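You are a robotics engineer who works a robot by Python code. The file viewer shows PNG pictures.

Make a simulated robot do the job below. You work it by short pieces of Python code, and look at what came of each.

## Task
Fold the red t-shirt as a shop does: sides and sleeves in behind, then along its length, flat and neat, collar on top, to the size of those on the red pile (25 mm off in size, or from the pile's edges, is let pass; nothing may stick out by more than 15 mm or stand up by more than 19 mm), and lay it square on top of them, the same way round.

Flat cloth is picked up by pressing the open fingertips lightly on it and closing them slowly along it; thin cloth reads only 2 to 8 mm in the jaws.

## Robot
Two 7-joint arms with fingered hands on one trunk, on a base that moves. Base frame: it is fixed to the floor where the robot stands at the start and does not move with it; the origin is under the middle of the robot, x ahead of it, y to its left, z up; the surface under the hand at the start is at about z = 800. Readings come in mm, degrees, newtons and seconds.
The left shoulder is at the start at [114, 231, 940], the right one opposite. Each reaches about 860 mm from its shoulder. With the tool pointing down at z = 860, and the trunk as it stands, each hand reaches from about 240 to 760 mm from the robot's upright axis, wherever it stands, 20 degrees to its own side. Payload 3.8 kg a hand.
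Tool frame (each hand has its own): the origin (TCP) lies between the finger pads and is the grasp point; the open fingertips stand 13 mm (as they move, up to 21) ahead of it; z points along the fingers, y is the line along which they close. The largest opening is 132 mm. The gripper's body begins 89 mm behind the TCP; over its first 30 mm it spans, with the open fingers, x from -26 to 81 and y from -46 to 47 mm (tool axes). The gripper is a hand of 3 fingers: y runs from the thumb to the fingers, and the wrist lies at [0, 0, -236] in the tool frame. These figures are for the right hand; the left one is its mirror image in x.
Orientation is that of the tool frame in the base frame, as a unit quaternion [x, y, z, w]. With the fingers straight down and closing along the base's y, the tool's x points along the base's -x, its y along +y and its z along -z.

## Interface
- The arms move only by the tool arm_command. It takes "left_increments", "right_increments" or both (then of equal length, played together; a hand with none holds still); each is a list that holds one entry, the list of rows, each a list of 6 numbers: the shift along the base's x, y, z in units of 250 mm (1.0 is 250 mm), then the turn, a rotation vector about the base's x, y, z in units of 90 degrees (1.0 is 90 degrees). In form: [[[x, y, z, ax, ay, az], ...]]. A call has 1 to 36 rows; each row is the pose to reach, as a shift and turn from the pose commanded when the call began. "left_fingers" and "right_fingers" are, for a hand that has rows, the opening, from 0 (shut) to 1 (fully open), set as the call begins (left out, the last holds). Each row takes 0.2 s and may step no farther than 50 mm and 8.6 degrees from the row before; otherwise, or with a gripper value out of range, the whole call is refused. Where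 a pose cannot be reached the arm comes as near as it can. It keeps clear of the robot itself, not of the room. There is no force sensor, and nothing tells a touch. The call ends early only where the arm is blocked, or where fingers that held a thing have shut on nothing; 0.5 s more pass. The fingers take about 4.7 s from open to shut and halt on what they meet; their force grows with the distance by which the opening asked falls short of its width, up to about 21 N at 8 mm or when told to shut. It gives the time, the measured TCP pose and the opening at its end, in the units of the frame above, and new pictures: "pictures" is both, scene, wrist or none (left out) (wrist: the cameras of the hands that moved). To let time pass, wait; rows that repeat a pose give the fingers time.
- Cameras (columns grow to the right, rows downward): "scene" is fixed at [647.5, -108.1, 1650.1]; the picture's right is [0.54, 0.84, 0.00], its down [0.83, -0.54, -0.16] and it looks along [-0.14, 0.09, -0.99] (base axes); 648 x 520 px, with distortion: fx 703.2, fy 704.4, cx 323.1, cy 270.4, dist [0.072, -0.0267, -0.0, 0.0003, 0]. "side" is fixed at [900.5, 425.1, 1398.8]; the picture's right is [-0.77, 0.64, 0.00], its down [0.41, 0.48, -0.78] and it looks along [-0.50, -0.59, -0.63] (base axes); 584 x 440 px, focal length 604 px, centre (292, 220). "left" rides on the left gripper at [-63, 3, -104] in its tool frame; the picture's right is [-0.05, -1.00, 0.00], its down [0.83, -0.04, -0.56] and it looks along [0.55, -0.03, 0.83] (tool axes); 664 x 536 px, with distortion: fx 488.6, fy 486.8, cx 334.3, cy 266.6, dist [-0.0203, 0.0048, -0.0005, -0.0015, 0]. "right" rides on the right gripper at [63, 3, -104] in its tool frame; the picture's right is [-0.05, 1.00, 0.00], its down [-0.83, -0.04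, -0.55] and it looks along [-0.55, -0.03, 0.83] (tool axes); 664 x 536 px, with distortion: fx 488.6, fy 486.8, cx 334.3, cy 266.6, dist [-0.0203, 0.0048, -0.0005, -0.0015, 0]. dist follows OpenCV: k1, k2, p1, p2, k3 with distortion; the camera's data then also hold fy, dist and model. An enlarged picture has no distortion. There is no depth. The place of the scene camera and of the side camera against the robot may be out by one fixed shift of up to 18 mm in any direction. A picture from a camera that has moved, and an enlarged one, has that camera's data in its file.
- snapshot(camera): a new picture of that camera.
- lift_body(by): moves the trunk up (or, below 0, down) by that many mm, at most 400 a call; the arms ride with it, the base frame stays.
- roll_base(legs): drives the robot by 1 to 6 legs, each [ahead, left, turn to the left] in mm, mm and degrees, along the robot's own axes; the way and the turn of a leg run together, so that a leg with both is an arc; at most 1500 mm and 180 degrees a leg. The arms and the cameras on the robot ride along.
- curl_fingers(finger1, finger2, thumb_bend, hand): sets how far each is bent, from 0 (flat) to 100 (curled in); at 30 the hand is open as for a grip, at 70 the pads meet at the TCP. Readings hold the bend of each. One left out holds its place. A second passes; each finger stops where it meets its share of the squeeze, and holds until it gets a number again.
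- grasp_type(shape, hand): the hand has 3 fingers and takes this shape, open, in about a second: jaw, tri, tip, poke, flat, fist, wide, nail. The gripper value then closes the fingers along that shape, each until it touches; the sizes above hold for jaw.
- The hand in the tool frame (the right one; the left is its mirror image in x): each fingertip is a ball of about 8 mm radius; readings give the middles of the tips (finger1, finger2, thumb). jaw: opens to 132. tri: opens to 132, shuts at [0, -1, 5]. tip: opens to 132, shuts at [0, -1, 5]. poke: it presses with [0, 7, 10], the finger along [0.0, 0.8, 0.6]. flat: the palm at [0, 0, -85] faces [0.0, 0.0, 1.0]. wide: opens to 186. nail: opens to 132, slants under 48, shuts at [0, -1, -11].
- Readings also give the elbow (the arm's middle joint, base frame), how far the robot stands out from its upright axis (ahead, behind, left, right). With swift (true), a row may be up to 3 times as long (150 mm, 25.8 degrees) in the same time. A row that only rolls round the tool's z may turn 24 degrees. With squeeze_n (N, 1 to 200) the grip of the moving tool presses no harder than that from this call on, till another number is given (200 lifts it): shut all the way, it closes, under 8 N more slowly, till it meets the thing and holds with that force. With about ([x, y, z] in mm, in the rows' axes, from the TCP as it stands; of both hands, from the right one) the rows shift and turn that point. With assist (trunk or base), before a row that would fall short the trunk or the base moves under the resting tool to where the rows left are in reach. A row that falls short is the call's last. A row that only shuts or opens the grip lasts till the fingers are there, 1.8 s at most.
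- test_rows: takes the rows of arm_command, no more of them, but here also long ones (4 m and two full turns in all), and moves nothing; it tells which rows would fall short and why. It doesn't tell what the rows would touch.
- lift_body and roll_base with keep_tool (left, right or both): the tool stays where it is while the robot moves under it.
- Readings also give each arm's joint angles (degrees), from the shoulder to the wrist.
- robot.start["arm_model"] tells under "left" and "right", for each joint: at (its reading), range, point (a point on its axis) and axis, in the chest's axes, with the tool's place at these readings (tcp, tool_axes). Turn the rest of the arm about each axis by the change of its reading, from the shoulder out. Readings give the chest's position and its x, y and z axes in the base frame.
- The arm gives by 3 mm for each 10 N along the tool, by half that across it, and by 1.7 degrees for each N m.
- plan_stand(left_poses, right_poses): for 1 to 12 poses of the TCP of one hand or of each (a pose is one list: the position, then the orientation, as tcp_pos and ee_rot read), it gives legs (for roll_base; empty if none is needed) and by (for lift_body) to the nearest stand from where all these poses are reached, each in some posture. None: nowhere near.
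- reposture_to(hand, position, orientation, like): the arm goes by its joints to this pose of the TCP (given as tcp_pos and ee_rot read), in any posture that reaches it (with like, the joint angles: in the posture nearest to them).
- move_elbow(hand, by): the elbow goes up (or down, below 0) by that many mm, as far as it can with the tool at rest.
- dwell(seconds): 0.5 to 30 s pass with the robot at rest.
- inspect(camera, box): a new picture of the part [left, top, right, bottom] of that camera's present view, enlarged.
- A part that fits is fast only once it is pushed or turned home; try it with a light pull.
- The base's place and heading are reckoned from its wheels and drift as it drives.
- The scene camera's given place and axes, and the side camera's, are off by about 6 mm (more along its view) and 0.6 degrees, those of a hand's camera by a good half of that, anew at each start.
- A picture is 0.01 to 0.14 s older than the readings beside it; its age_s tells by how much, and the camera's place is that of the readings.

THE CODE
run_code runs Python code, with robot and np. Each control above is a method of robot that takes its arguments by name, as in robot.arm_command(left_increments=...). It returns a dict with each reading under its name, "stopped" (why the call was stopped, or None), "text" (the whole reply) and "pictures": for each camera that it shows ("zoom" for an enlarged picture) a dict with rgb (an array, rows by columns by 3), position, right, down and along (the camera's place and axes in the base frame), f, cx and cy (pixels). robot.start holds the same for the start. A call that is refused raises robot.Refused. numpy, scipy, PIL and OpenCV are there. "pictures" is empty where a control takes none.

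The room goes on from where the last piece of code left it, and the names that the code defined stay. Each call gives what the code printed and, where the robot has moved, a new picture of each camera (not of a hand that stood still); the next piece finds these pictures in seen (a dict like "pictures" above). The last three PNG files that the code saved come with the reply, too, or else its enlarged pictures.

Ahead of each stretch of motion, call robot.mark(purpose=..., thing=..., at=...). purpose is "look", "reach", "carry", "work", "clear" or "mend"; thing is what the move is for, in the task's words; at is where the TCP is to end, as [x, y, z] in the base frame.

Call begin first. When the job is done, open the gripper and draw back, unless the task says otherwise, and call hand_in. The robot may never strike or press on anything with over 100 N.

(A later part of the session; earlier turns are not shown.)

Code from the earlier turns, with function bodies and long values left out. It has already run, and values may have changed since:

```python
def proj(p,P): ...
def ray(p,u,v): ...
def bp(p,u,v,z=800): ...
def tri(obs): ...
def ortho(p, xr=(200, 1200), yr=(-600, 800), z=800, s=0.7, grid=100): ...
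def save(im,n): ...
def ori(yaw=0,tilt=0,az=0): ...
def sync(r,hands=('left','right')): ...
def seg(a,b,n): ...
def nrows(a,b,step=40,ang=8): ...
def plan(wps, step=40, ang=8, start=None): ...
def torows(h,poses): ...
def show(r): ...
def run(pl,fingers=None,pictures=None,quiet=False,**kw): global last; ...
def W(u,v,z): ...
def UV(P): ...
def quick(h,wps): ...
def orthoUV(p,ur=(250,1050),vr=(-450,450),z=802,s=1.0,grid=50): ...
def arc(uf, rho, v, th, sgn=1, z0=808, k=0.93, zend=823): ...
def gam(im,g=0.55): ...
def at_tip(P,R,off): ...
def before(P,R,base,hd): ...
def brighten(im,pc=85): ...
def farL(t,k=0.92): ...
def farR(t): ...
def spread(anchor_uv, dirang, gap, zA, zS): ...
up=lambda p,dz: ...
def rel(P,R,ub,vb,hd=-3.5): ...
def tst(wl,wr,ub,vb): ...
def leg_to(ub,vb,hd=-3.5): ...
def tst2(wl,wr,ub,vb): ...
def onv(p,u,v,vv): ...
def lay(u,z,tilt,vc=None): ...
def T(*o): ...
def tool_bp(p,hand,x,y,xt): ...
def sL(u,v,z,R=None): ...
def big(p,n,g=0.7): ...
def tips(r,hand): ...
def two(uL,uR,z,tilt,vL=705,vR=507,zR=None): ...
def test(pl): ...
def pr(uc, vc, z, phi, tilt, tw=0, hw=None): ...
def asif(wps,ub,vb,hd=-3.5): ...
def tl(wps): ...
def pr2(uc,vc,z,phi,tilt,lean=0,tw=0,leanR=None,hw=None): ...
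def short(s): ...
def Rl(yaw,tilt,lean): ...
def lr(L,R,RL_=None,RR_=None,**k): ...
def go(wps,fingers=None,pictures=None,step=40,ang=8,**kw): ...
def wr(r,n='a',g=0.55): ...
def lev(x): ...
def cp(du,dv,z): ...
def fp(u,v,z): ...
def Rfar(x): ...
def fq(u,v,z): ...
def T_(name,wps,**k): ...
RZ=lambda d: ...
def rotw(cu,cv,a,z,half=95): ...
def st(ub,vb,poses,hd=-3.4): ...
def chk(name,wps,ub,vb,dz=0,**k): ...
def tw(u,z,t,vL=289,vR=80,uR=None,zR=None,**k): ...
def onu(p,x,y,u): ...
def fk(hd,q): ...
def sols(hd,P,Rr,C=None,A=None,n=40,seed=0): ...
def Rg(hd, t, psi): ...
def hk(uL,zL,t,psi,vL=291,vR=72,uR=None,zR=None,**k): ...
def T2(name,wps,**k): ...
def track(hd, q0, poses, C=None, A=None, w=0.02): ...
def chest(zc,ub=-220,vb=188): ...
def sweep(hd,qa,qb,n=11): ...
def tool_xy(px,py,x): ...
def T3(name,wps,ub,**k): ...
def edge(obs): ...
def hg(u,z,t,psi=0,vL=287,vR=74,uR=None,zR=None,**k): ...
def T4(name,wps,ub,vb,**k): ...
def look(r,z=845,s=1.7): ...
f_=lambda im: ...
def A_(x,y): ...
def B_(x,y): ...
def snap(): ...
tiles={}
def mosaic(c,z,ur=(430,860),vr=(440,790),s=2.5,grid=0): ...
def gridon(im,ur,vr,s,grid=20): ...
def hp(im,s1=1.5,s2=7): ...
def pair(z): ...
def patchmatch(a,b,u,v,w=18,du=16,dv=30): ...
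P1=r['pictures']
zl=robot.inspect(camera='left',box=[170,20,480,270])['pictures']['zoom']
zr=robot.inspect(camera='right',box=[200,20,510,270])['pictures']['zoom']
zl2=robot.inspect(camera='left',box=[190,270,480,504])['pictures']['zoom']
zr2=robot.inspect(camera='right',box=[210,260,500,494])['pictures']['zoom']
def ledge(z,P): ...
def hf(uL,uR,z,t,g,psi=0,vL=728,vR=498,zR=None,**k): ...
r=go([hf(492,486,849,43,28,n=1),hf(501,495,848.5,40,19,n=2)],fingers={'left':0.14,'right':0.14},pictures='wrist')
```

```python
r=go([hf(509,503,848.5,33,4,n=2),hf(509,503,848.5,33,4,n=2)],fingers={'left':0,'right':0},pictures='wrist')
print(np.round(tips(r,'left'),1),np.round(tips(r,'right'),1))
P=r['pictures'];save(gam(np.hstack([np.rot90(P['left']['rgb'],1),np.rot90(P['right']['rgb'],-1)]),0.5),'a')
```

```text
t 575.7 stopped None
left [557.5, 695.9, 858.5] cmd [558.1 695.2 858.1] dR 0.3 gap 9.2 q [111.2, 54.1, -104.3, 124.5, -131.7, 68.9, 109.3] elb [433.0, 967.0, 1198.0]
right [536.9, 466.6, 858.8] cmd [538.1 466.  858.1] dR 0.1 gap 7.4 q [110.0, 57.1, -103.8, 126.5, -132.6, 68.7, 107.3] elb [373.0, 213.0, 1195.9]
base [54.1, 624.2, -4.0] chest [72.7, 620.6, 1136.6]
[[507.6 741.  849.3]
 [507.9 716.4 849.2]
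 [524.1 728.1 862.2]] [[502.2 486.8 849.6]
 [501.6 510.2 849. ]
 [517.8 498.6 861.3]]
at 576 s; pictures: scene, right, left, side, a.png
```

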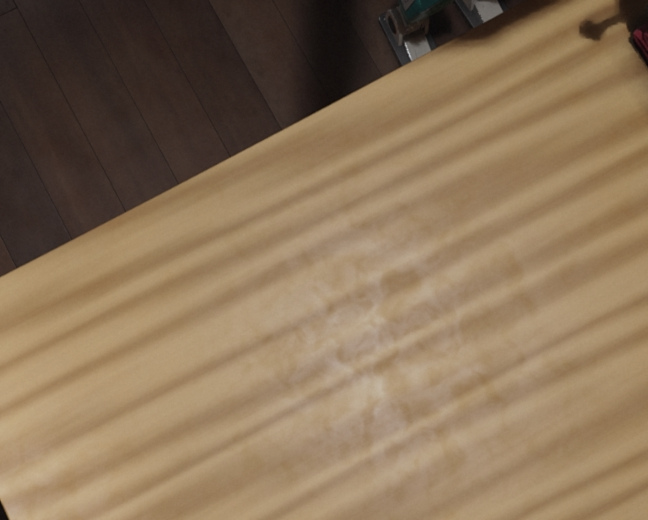

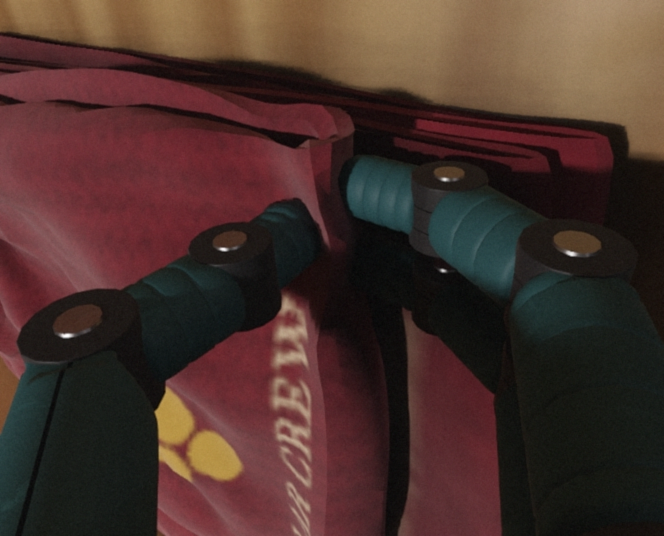

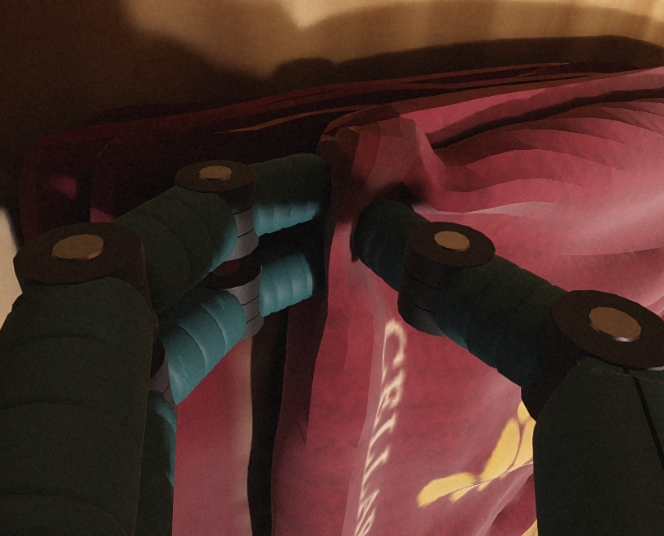

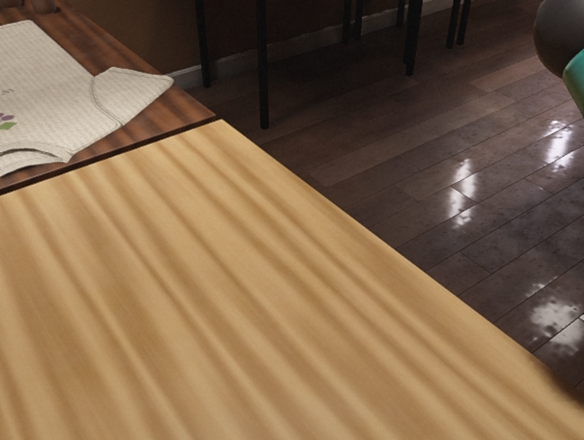

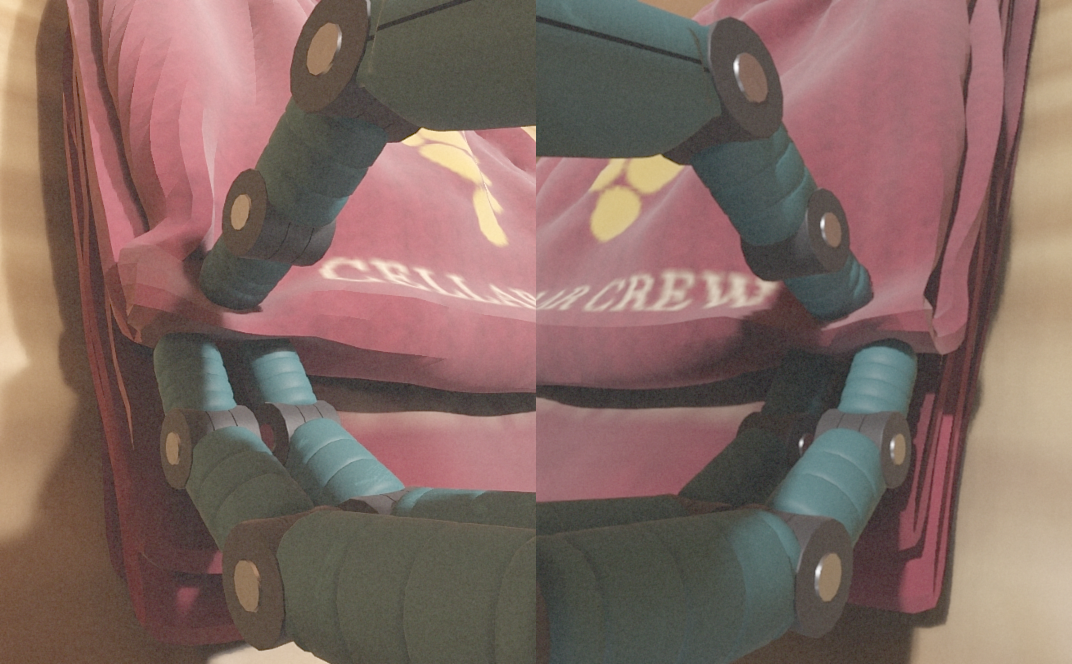

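```python
r=go([hg(508,868,33,0,728.5,497.5,uR=502,n=2),hg(482,876,35,0,729,497,uR=477,n=3)],pictures='wrist')
print(np.round(tips(r,'left'),1),np.round(tips(r,'right'),1))
look(r,845)
```

```text
t 581.4 stopped None
left [522.5, 699.4, 879.9] cmd [522.7 698.4 880.1] dR 0.1 gap 8.9 q [112.4, 55.4, -102.9, 133.3, -133.1, 75.7, 114.6] elb [429.0, 971.9, 1206.0]
right [502.8, 467.3, 880.7] cmd [503.6 467.1 880.1] dR 0.3 gap 7.4 q [111.8, 58.8, -103.1, 135.3, -134.1, 74.5, 112.6] elb [367.9, 208.0, 1207.1]
base [54.1, 624.2, -4.0] chest [72.9, 620.7, 1136.6]
[[472.7 742.4 870.5]
 [473.  717.8 870.4]
 [488.9 729.5 883.9]] [[468.4 485.4 871.3]
 [467.9 508.8 870.7]
 [483.7 497.2 883.5]]
at 582 s; pictures: scene, right, left, side, a.png, b.png
```

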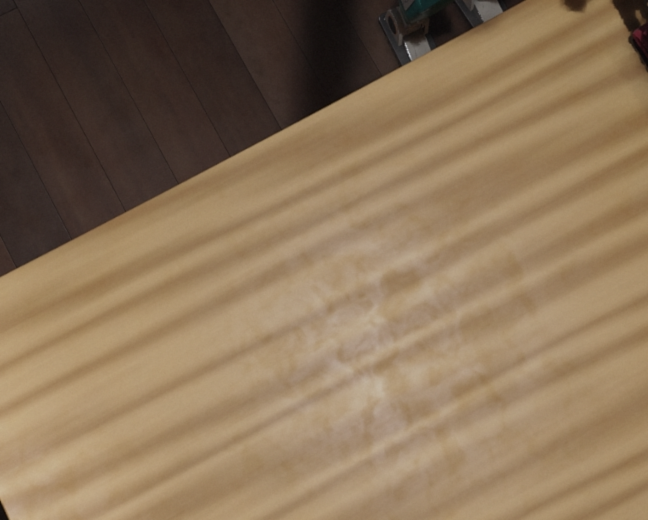

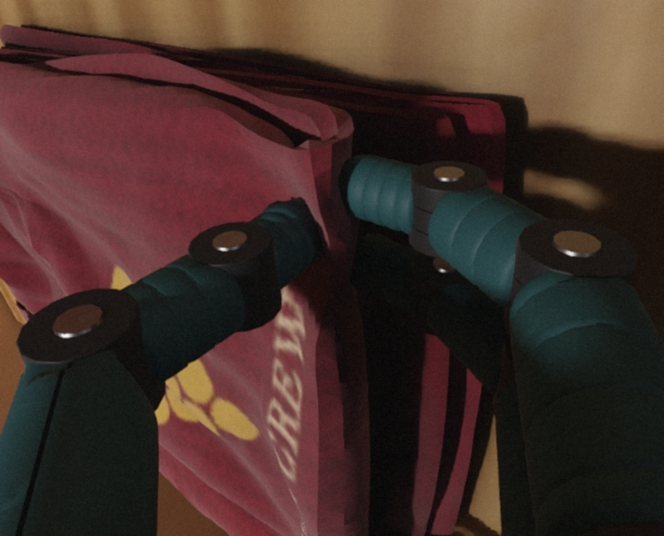

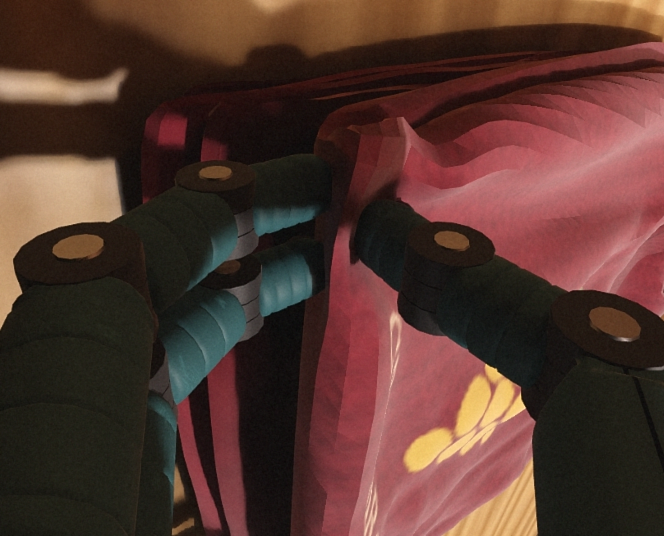

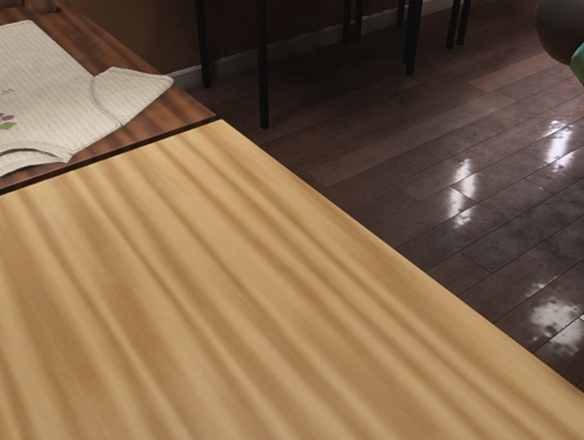

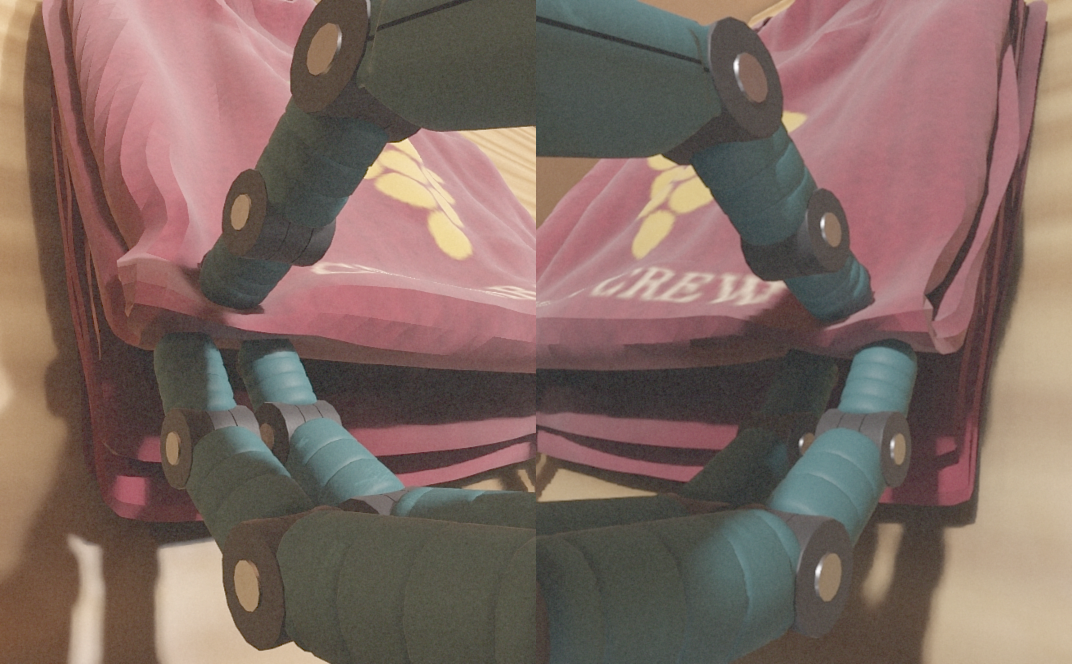

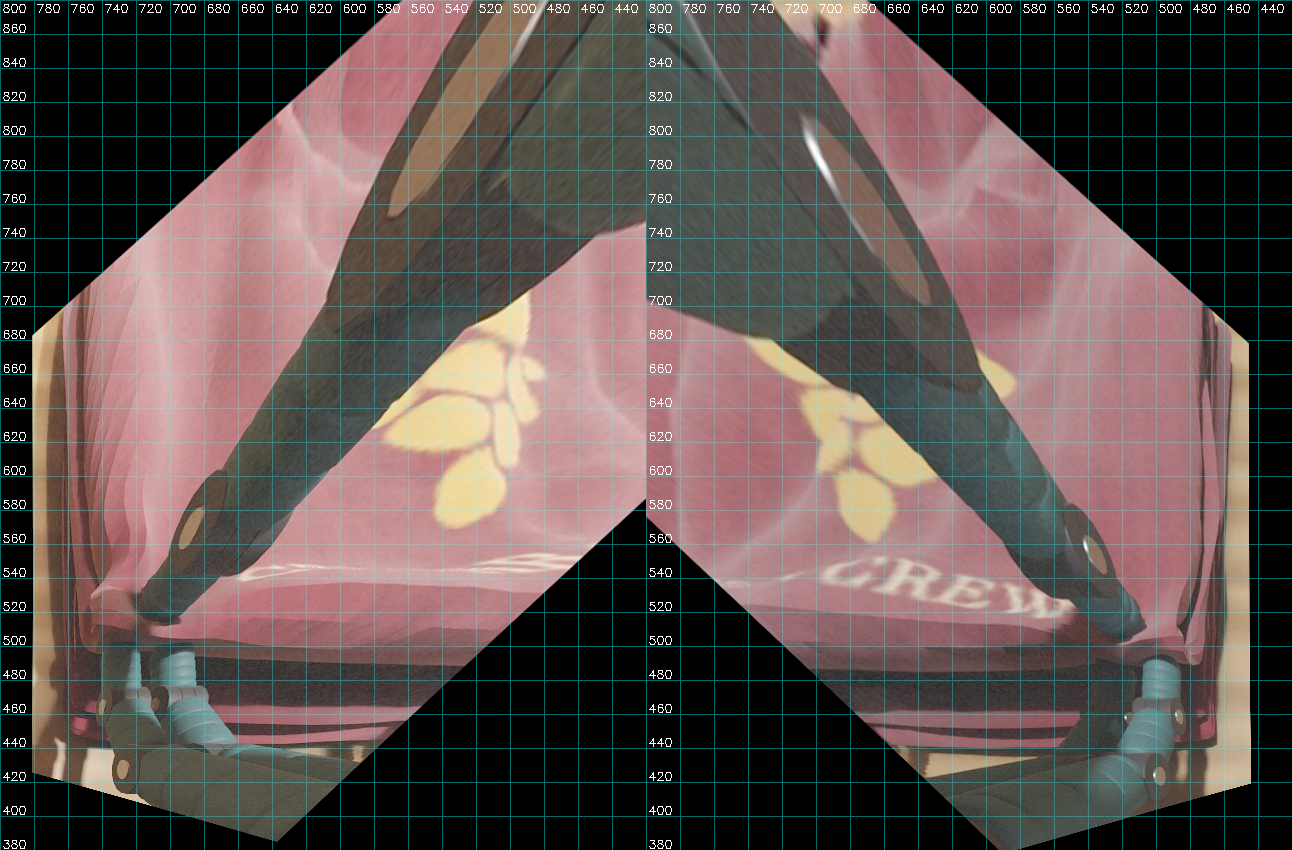

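```python
r=go([hg(453,876,37,0,729.5,496.5,uR=451,n=4),hg(447,858,38,0,729.5,496.5,uR=445,n=3)],pictures='wrist')
print(np.round(tips(r,'left'),1),np.round(tips(r,'right'),1))
look(r,845)
z=robot.inspect(camera='scene',box=[568,0,648,70]); save(gam(z['pictures']['zoom']['rgb'],0.6),'c')
```

```text
t 587.5 stopped None
left [487.8, 701.6, 861.8] cmd [487.6 701.  861.9] dR 0.2 gap 8.9 q [109.2, 51.8, -105.5, 139.6, -141.8, 83.5, 123.7] elb [438.1, 958.9, 1183.9]
right [470.8, 468.8, 863.0] cmd [471.4 468.6 861.9] dR 0.3 gap 7.4 q [108.1, 55.6, -105.6, 141.4, -143.7, 82.4, 121.2] elb [376.8, 216.0, 1183.0]
base [54.2, 624.2, -4.0] chest [73.1, 620.6, 1136.3]
[[438.5 742.5 852.1]
 [438.8 717.9 852. ]
 [453.9 729.6 866.3]] [[436.9 484.9 853.4]
 [436.4 508.3 852.6]
 [452.3 496.5 867.3]]
at 589 s; pictures: scene, right, left, side, a.png, b.png, c.png
```

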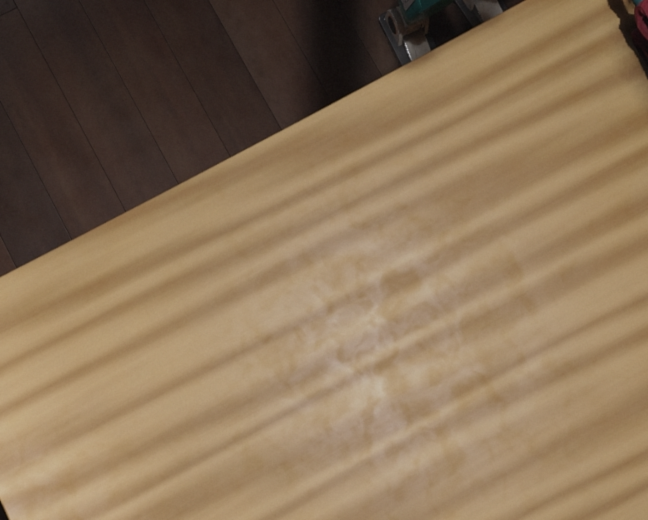

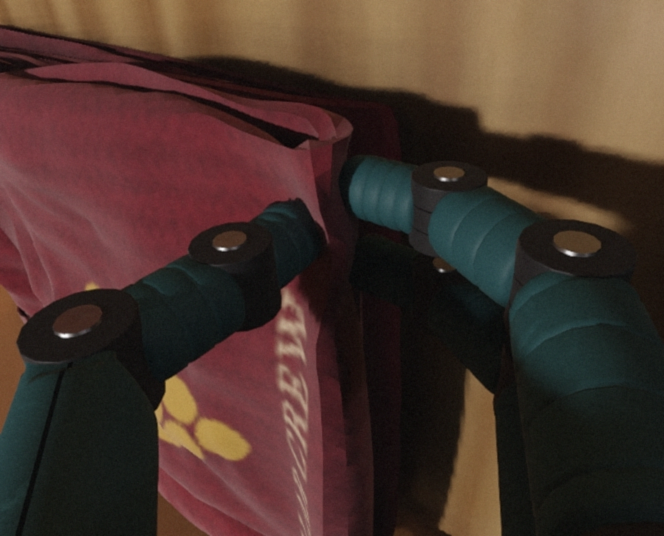

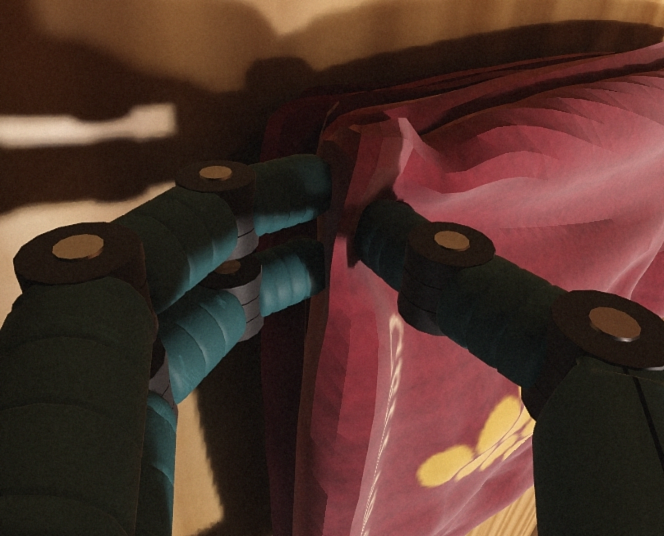

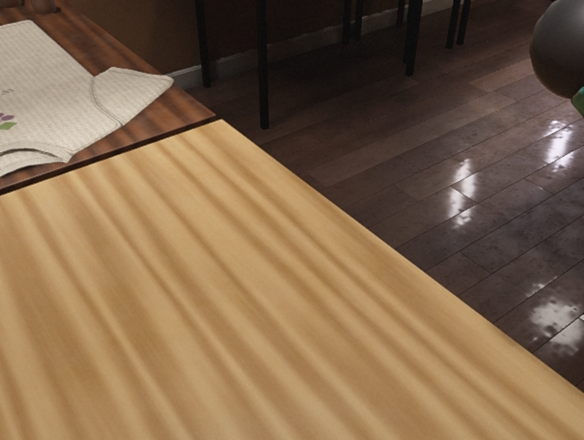

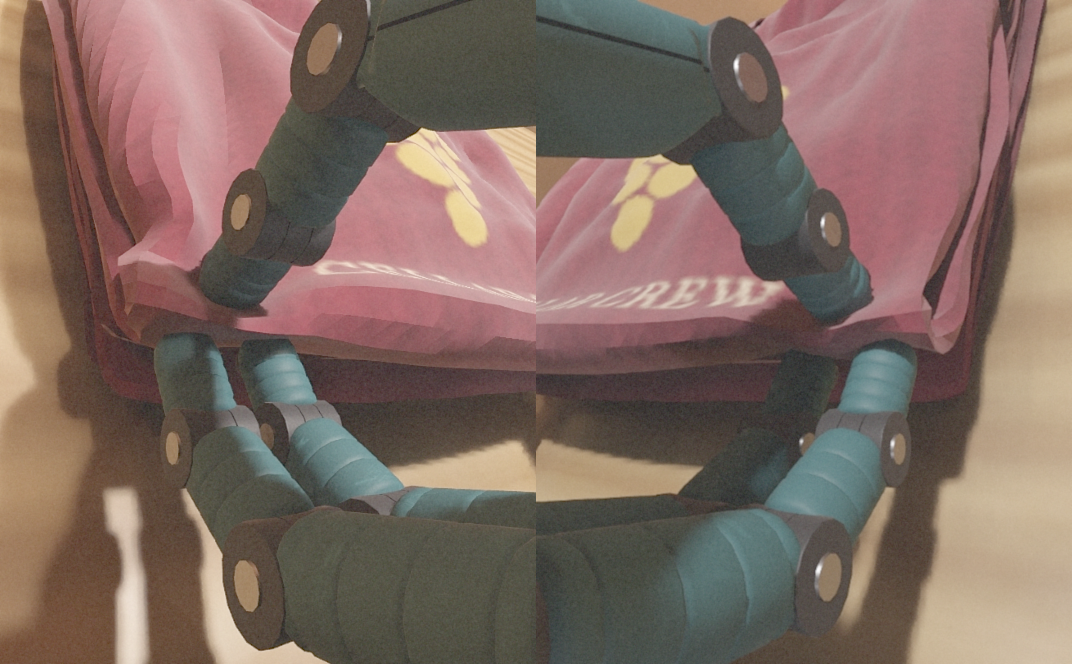

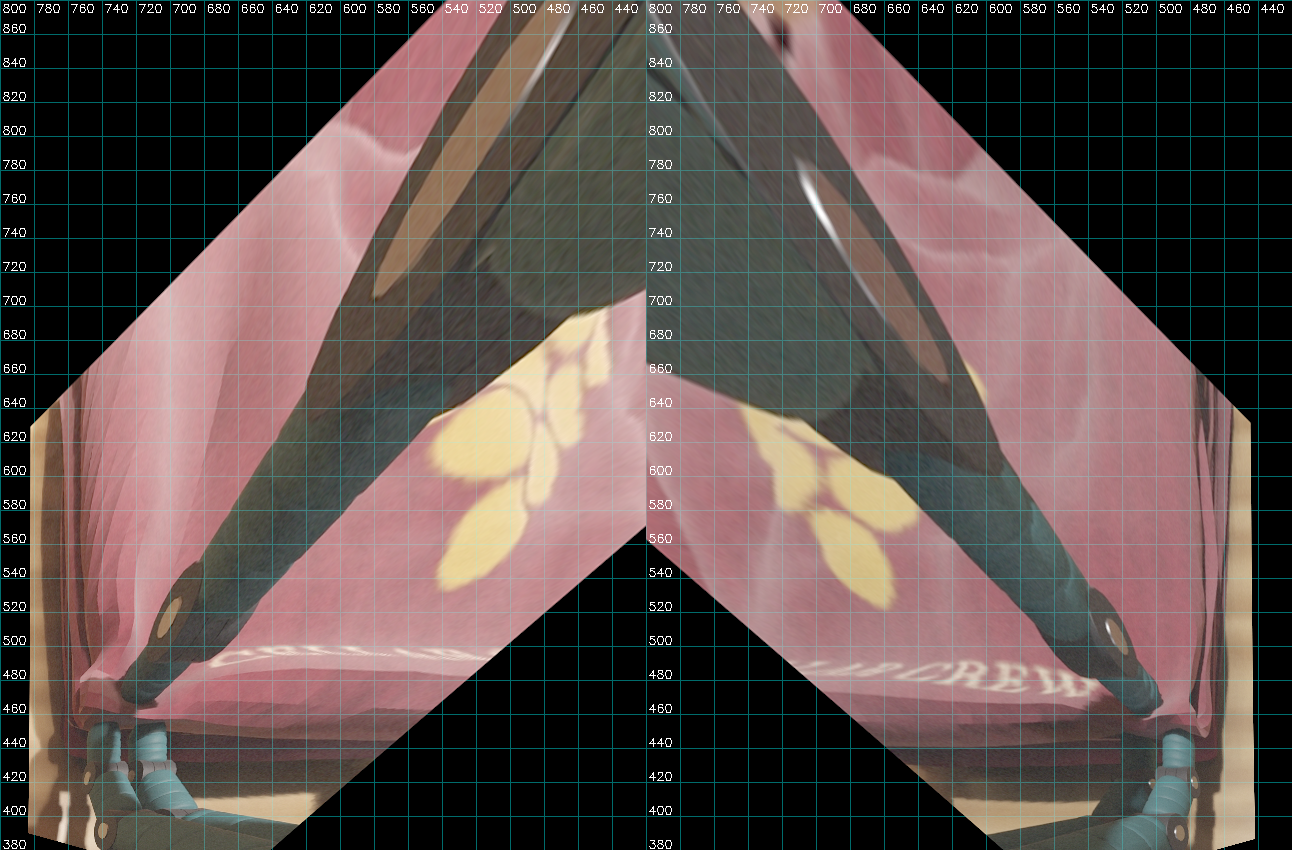

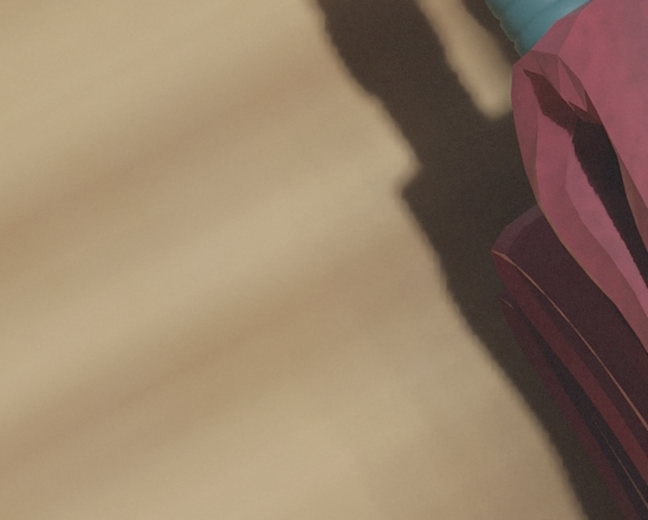

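```python
robot.mark(purpose='clear',thing='red t-shirt',at=list(map(float,W(460,750,1075))))
r=go([hg(447,856,38,0,729.5,496.5,uR=445,n=2),hg(446,857,38,0,729.5,496.5,uR=444,n=3),hg(415,885,36,0,731,495,n=3)],fingers={'left':0.4,'right':0.4},pictures='wrist')
P=r['pictures'];save(gam(np.hstack([np.rot90(P['left']['rgb'],1),np.rot90(P['right']['rgb'],-1)]),0.5),'c')
r=go([hg(425,960,24,-2,740,482),hg(470,1075,0,-8,750,470)],fingers={'left':1,'right':1},pictures='wrist')
look(r,858)
```

```text
Traceback (most recent call last):
  File "code241", line 2, in <module>
    r=go([hg(447,856,38,0,729.5,496.5,uR=445,n=2),hg(446,857,38,0,729.5,496.5,uR=444,n=3),hg(415,885,36,0,731,495,n=3)],fingers={'left':0.4,'right':0.4},pictures='wrist')
  File "code124", line 8, in go
    if 'every row is in reach' not in t['text']: raise RuntimeError(t['text'][:700])
                                                 ^^^^^^^^^^^^^^^^^^^^^^^^^^^^^^^^^^^
RuntimeError: right hand would fall short: row 7, 8 (row 7: joint 4 at its end (1 is at the shoulder); short by 3.0 mm and 0.0 degrees; the last pose is in reach with the trunk moved by -200.0 mm; with assist the robot looks for a place from which the rows are in reach)
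left fingertips at the last pose, as now bent (base frame): [[451.0, 717.0, 880.0], [449.0, 693.0, 880.0], [466.0, 704.0, 893.0]]
right fingertips at the last pose, as now bent (base frame): [[436.0, 457.0, 880.0], [436.0, 481.0, 880.0], [451.0, 468.0, 893.0]]
at 589 s; pictures: scene, side
```

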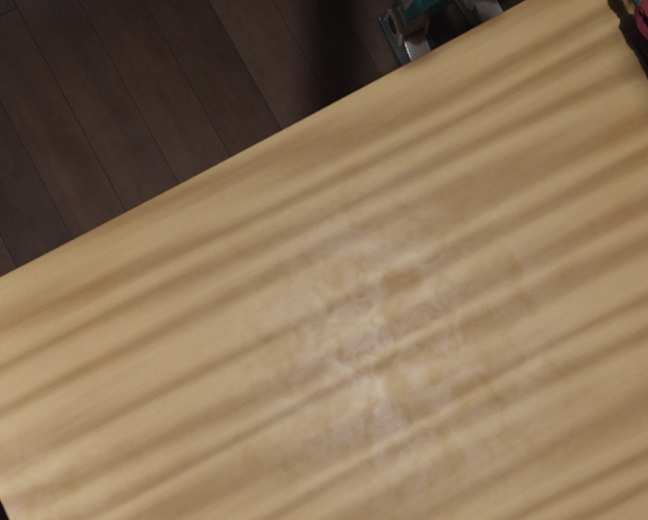

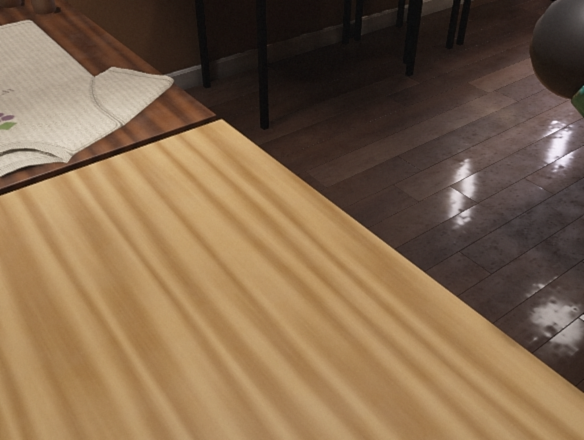

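```python
r=go([hg(447,856,38,0,729.5,496.5,uR=445,n=2),hg(446,857,38,0,729.5,496.5,uR=444,n=4),hg(428,888,31,0,731,495,n=3)],fingers={'left':0.4,'right':0.4},pictures='wrist')
P=r['pictures'];save(gam(np.hstack([np.rot90(P['left']['rgb'],1),np.rot90(P['right']['rgb'],-1)]),0.5),'c')
r=go([hg(440,960,20,-2,740,482),hg(460,1075,0,-8,750,470)],fingers={'left':1,'right':1},pictures='wrist')
look(r,858)
```

```text
t 593.0 stopped None
left [468.7, 704.0, 892.3] cmd [469.3 703.7 892.3] dR 0.2 gap 53.6 q [114.7, 55.8, -101.3, 141.6, -127.3, 79.4, 119.1] elb [427.0, 970.2, 1219.0]
right [453.0, 468.5, 892.7] cmd [454.9 468.1 892.3] dR 0.3 gap 52.2 q [113.1, 60.3, -100.8, 143.0, -128.3, 77.8, 115.4] elb [362.0, 203.2, 1217.1]
base [54.1, 624.2, -4.0] chest [72.6, 620.5, 1137.0]
t 595.0 stopped None
left [504.2, 720.3, 1079.8] cmd [ 504.9  719.8 1080. ] dR 0.3 gap 131.7 q [133.1, 59.4, -89.1, 102.9, -64.3, 94.9, 69.8] elb [391.2, 966.0, 1311.9]
right [487.3, 441.6, 1080.3] cmd [ 487.9  441.7 1080. ] dR 0.3 gap 131.3 q [134.1, 62.5, -91.3, 103.9, -64.2, 94.5, 66.1] elb [329.9, 221.0, 1314.9]
base [54.1, 624.2, -4.0] chest [72.4, 620.6, 1137.3]
at 595 s; pictures: scene, right, left, side, c.png, a.png, b.png
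```

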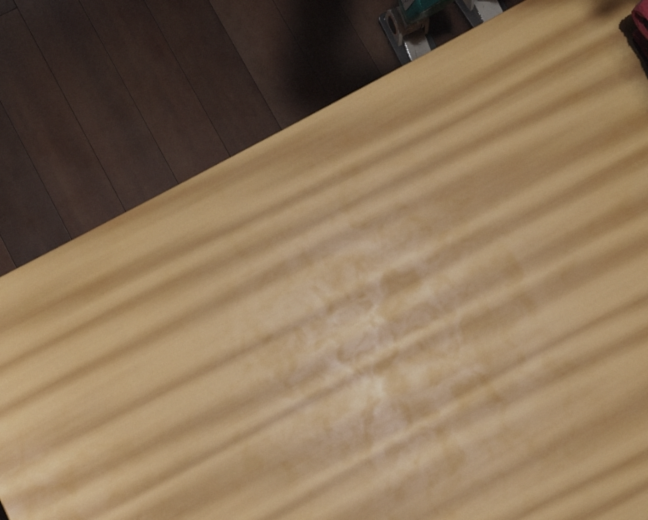

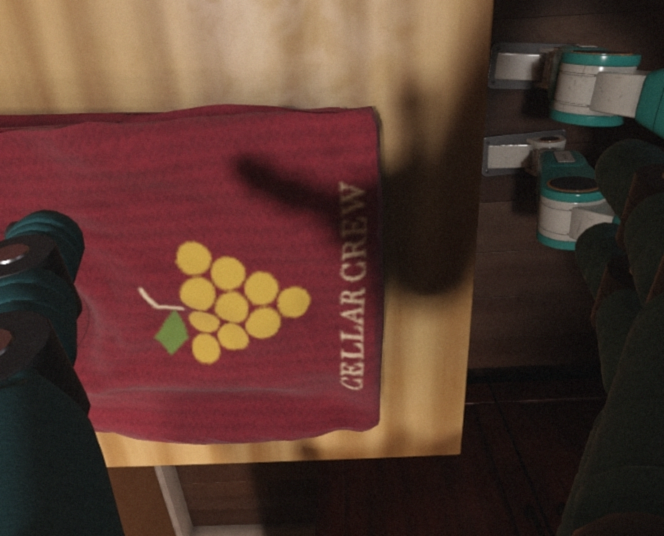

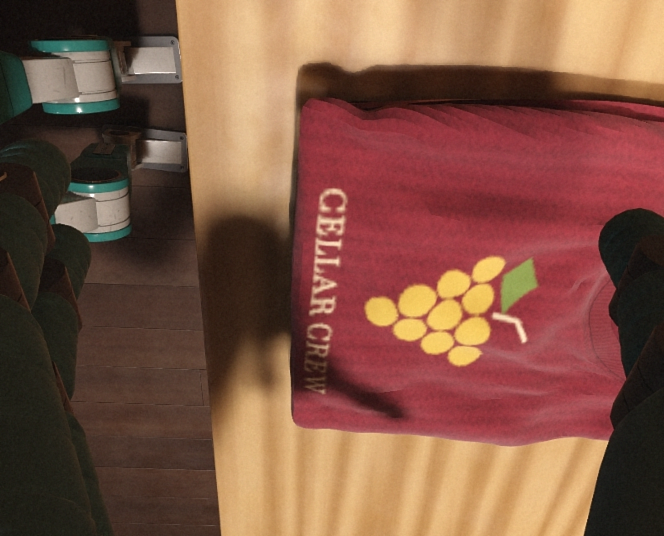

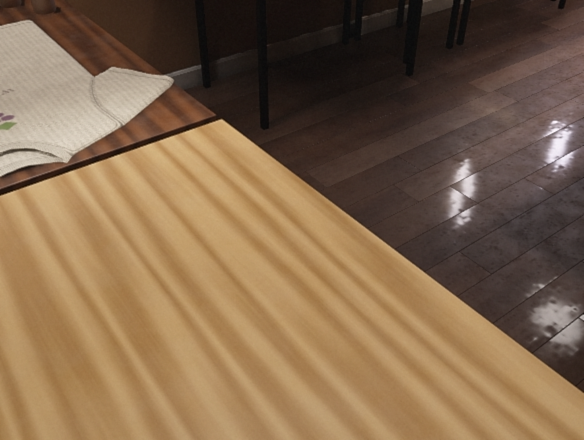

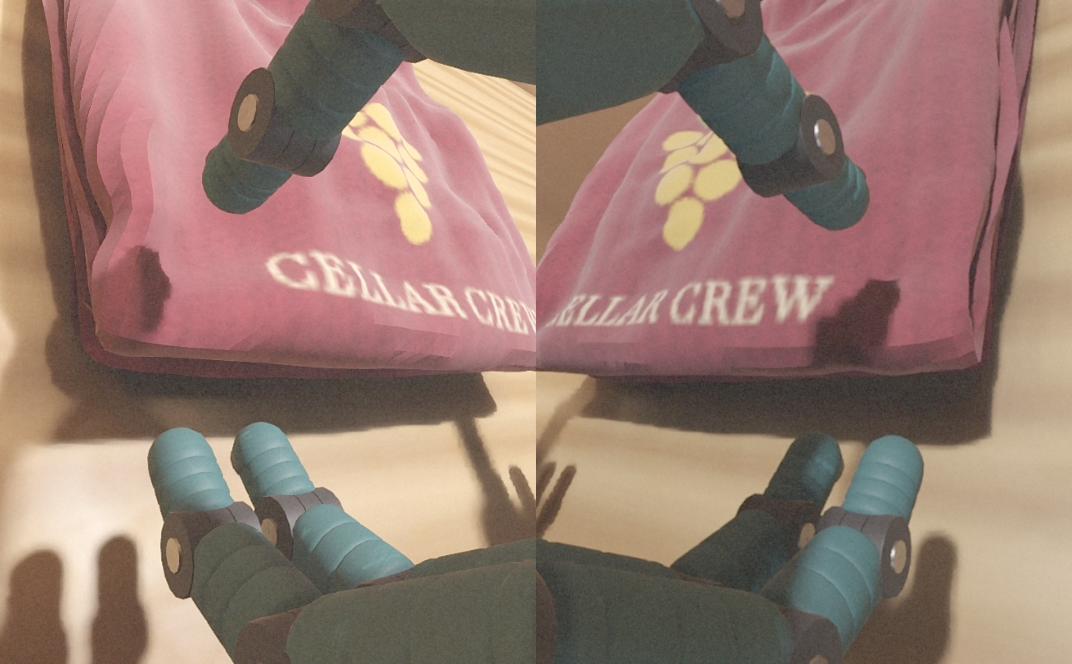

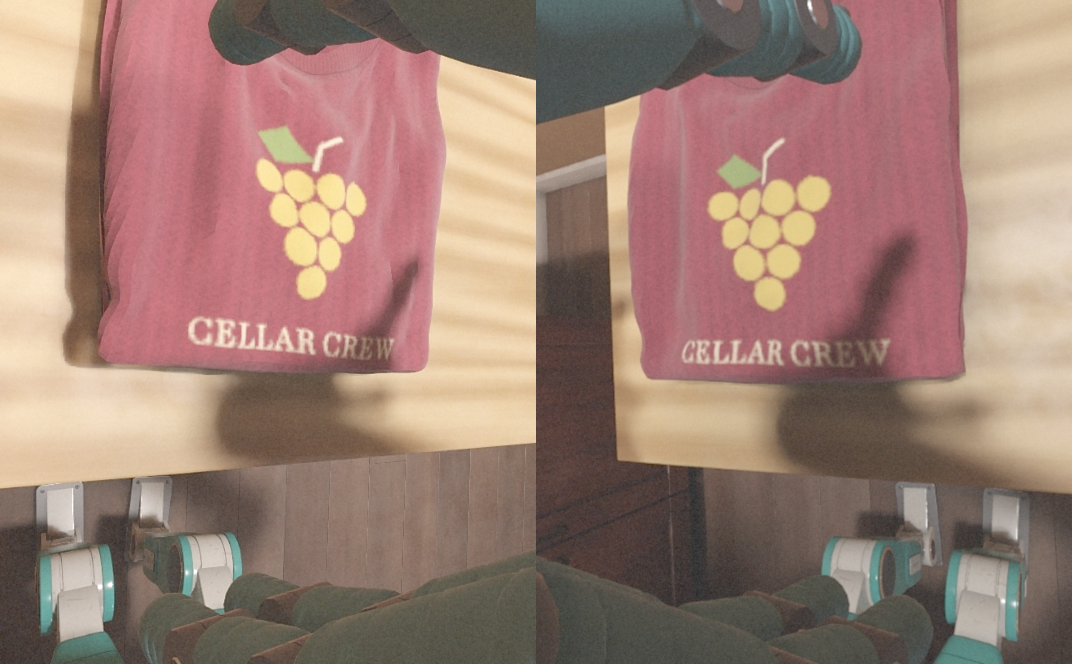

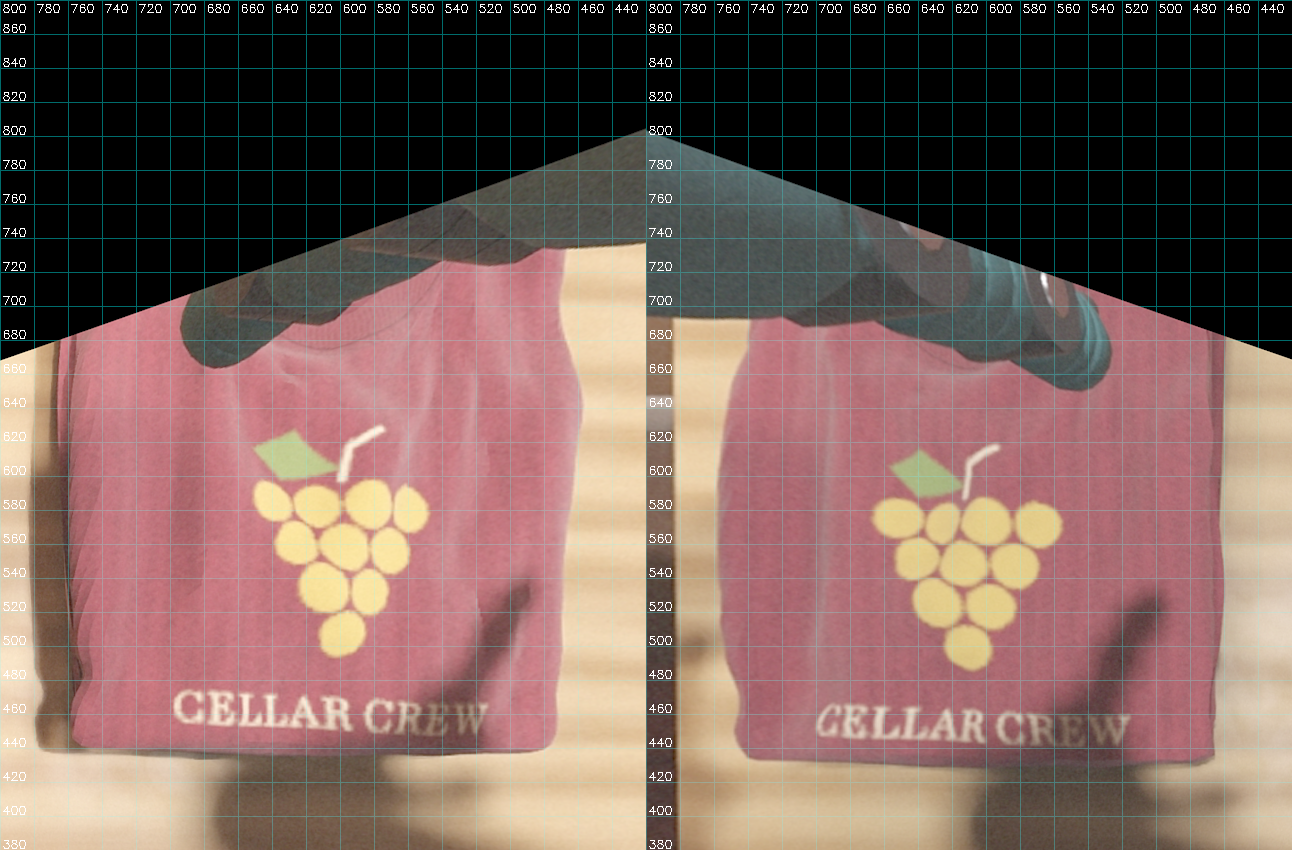

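```python
robot.mark(purpose='reach',thing='red t-shirt (shoulders, to smooth them out)',at=list(map(float,W(630,750,1075))))
r=robot.roll_base(legs=[[165.0,0.0,0.0]]); last=r; sync(r); print(r['stopped'],r['robot x, y, heading'])
def survey(z=858):
    global tiles
    tiles={}
    for c,bs in {'left':[[50,70,335,300],[325,70,610,300],[50,240,335,470],[325,240,610,470]],'right':[[55,70,340,300],[330,70,615,300],[55,240,340,470],[330,240,615,470]]}.items():
        tiles[c]=[robot.inspect(camera=c,box=b)['pictures']['zoom'] for b in bs]
    print(UV(tiles['left'][0]['position']),UV(tiles['right'][0]['position']))
    for c,n in(('left','a'),('right','b')):
        save(gridon(gam(mosaic(c,z,ur=(410,840)),0.6),(410,840),(440,790),2.5),n)
survey()
z=robot.inspect(camera='scene',box=[568,0,648,70]); save(gam(z['pictures']['zoom']['rgb'],0.6),'c')
```

```text
None [217.9, 606.6, -3.9]
[ 621.4  795.8 1190.4] [ 620.1  418.9 1190.8]
at 597 s; pictures: scene, right, left, side, a.png, b.png, c.png
```

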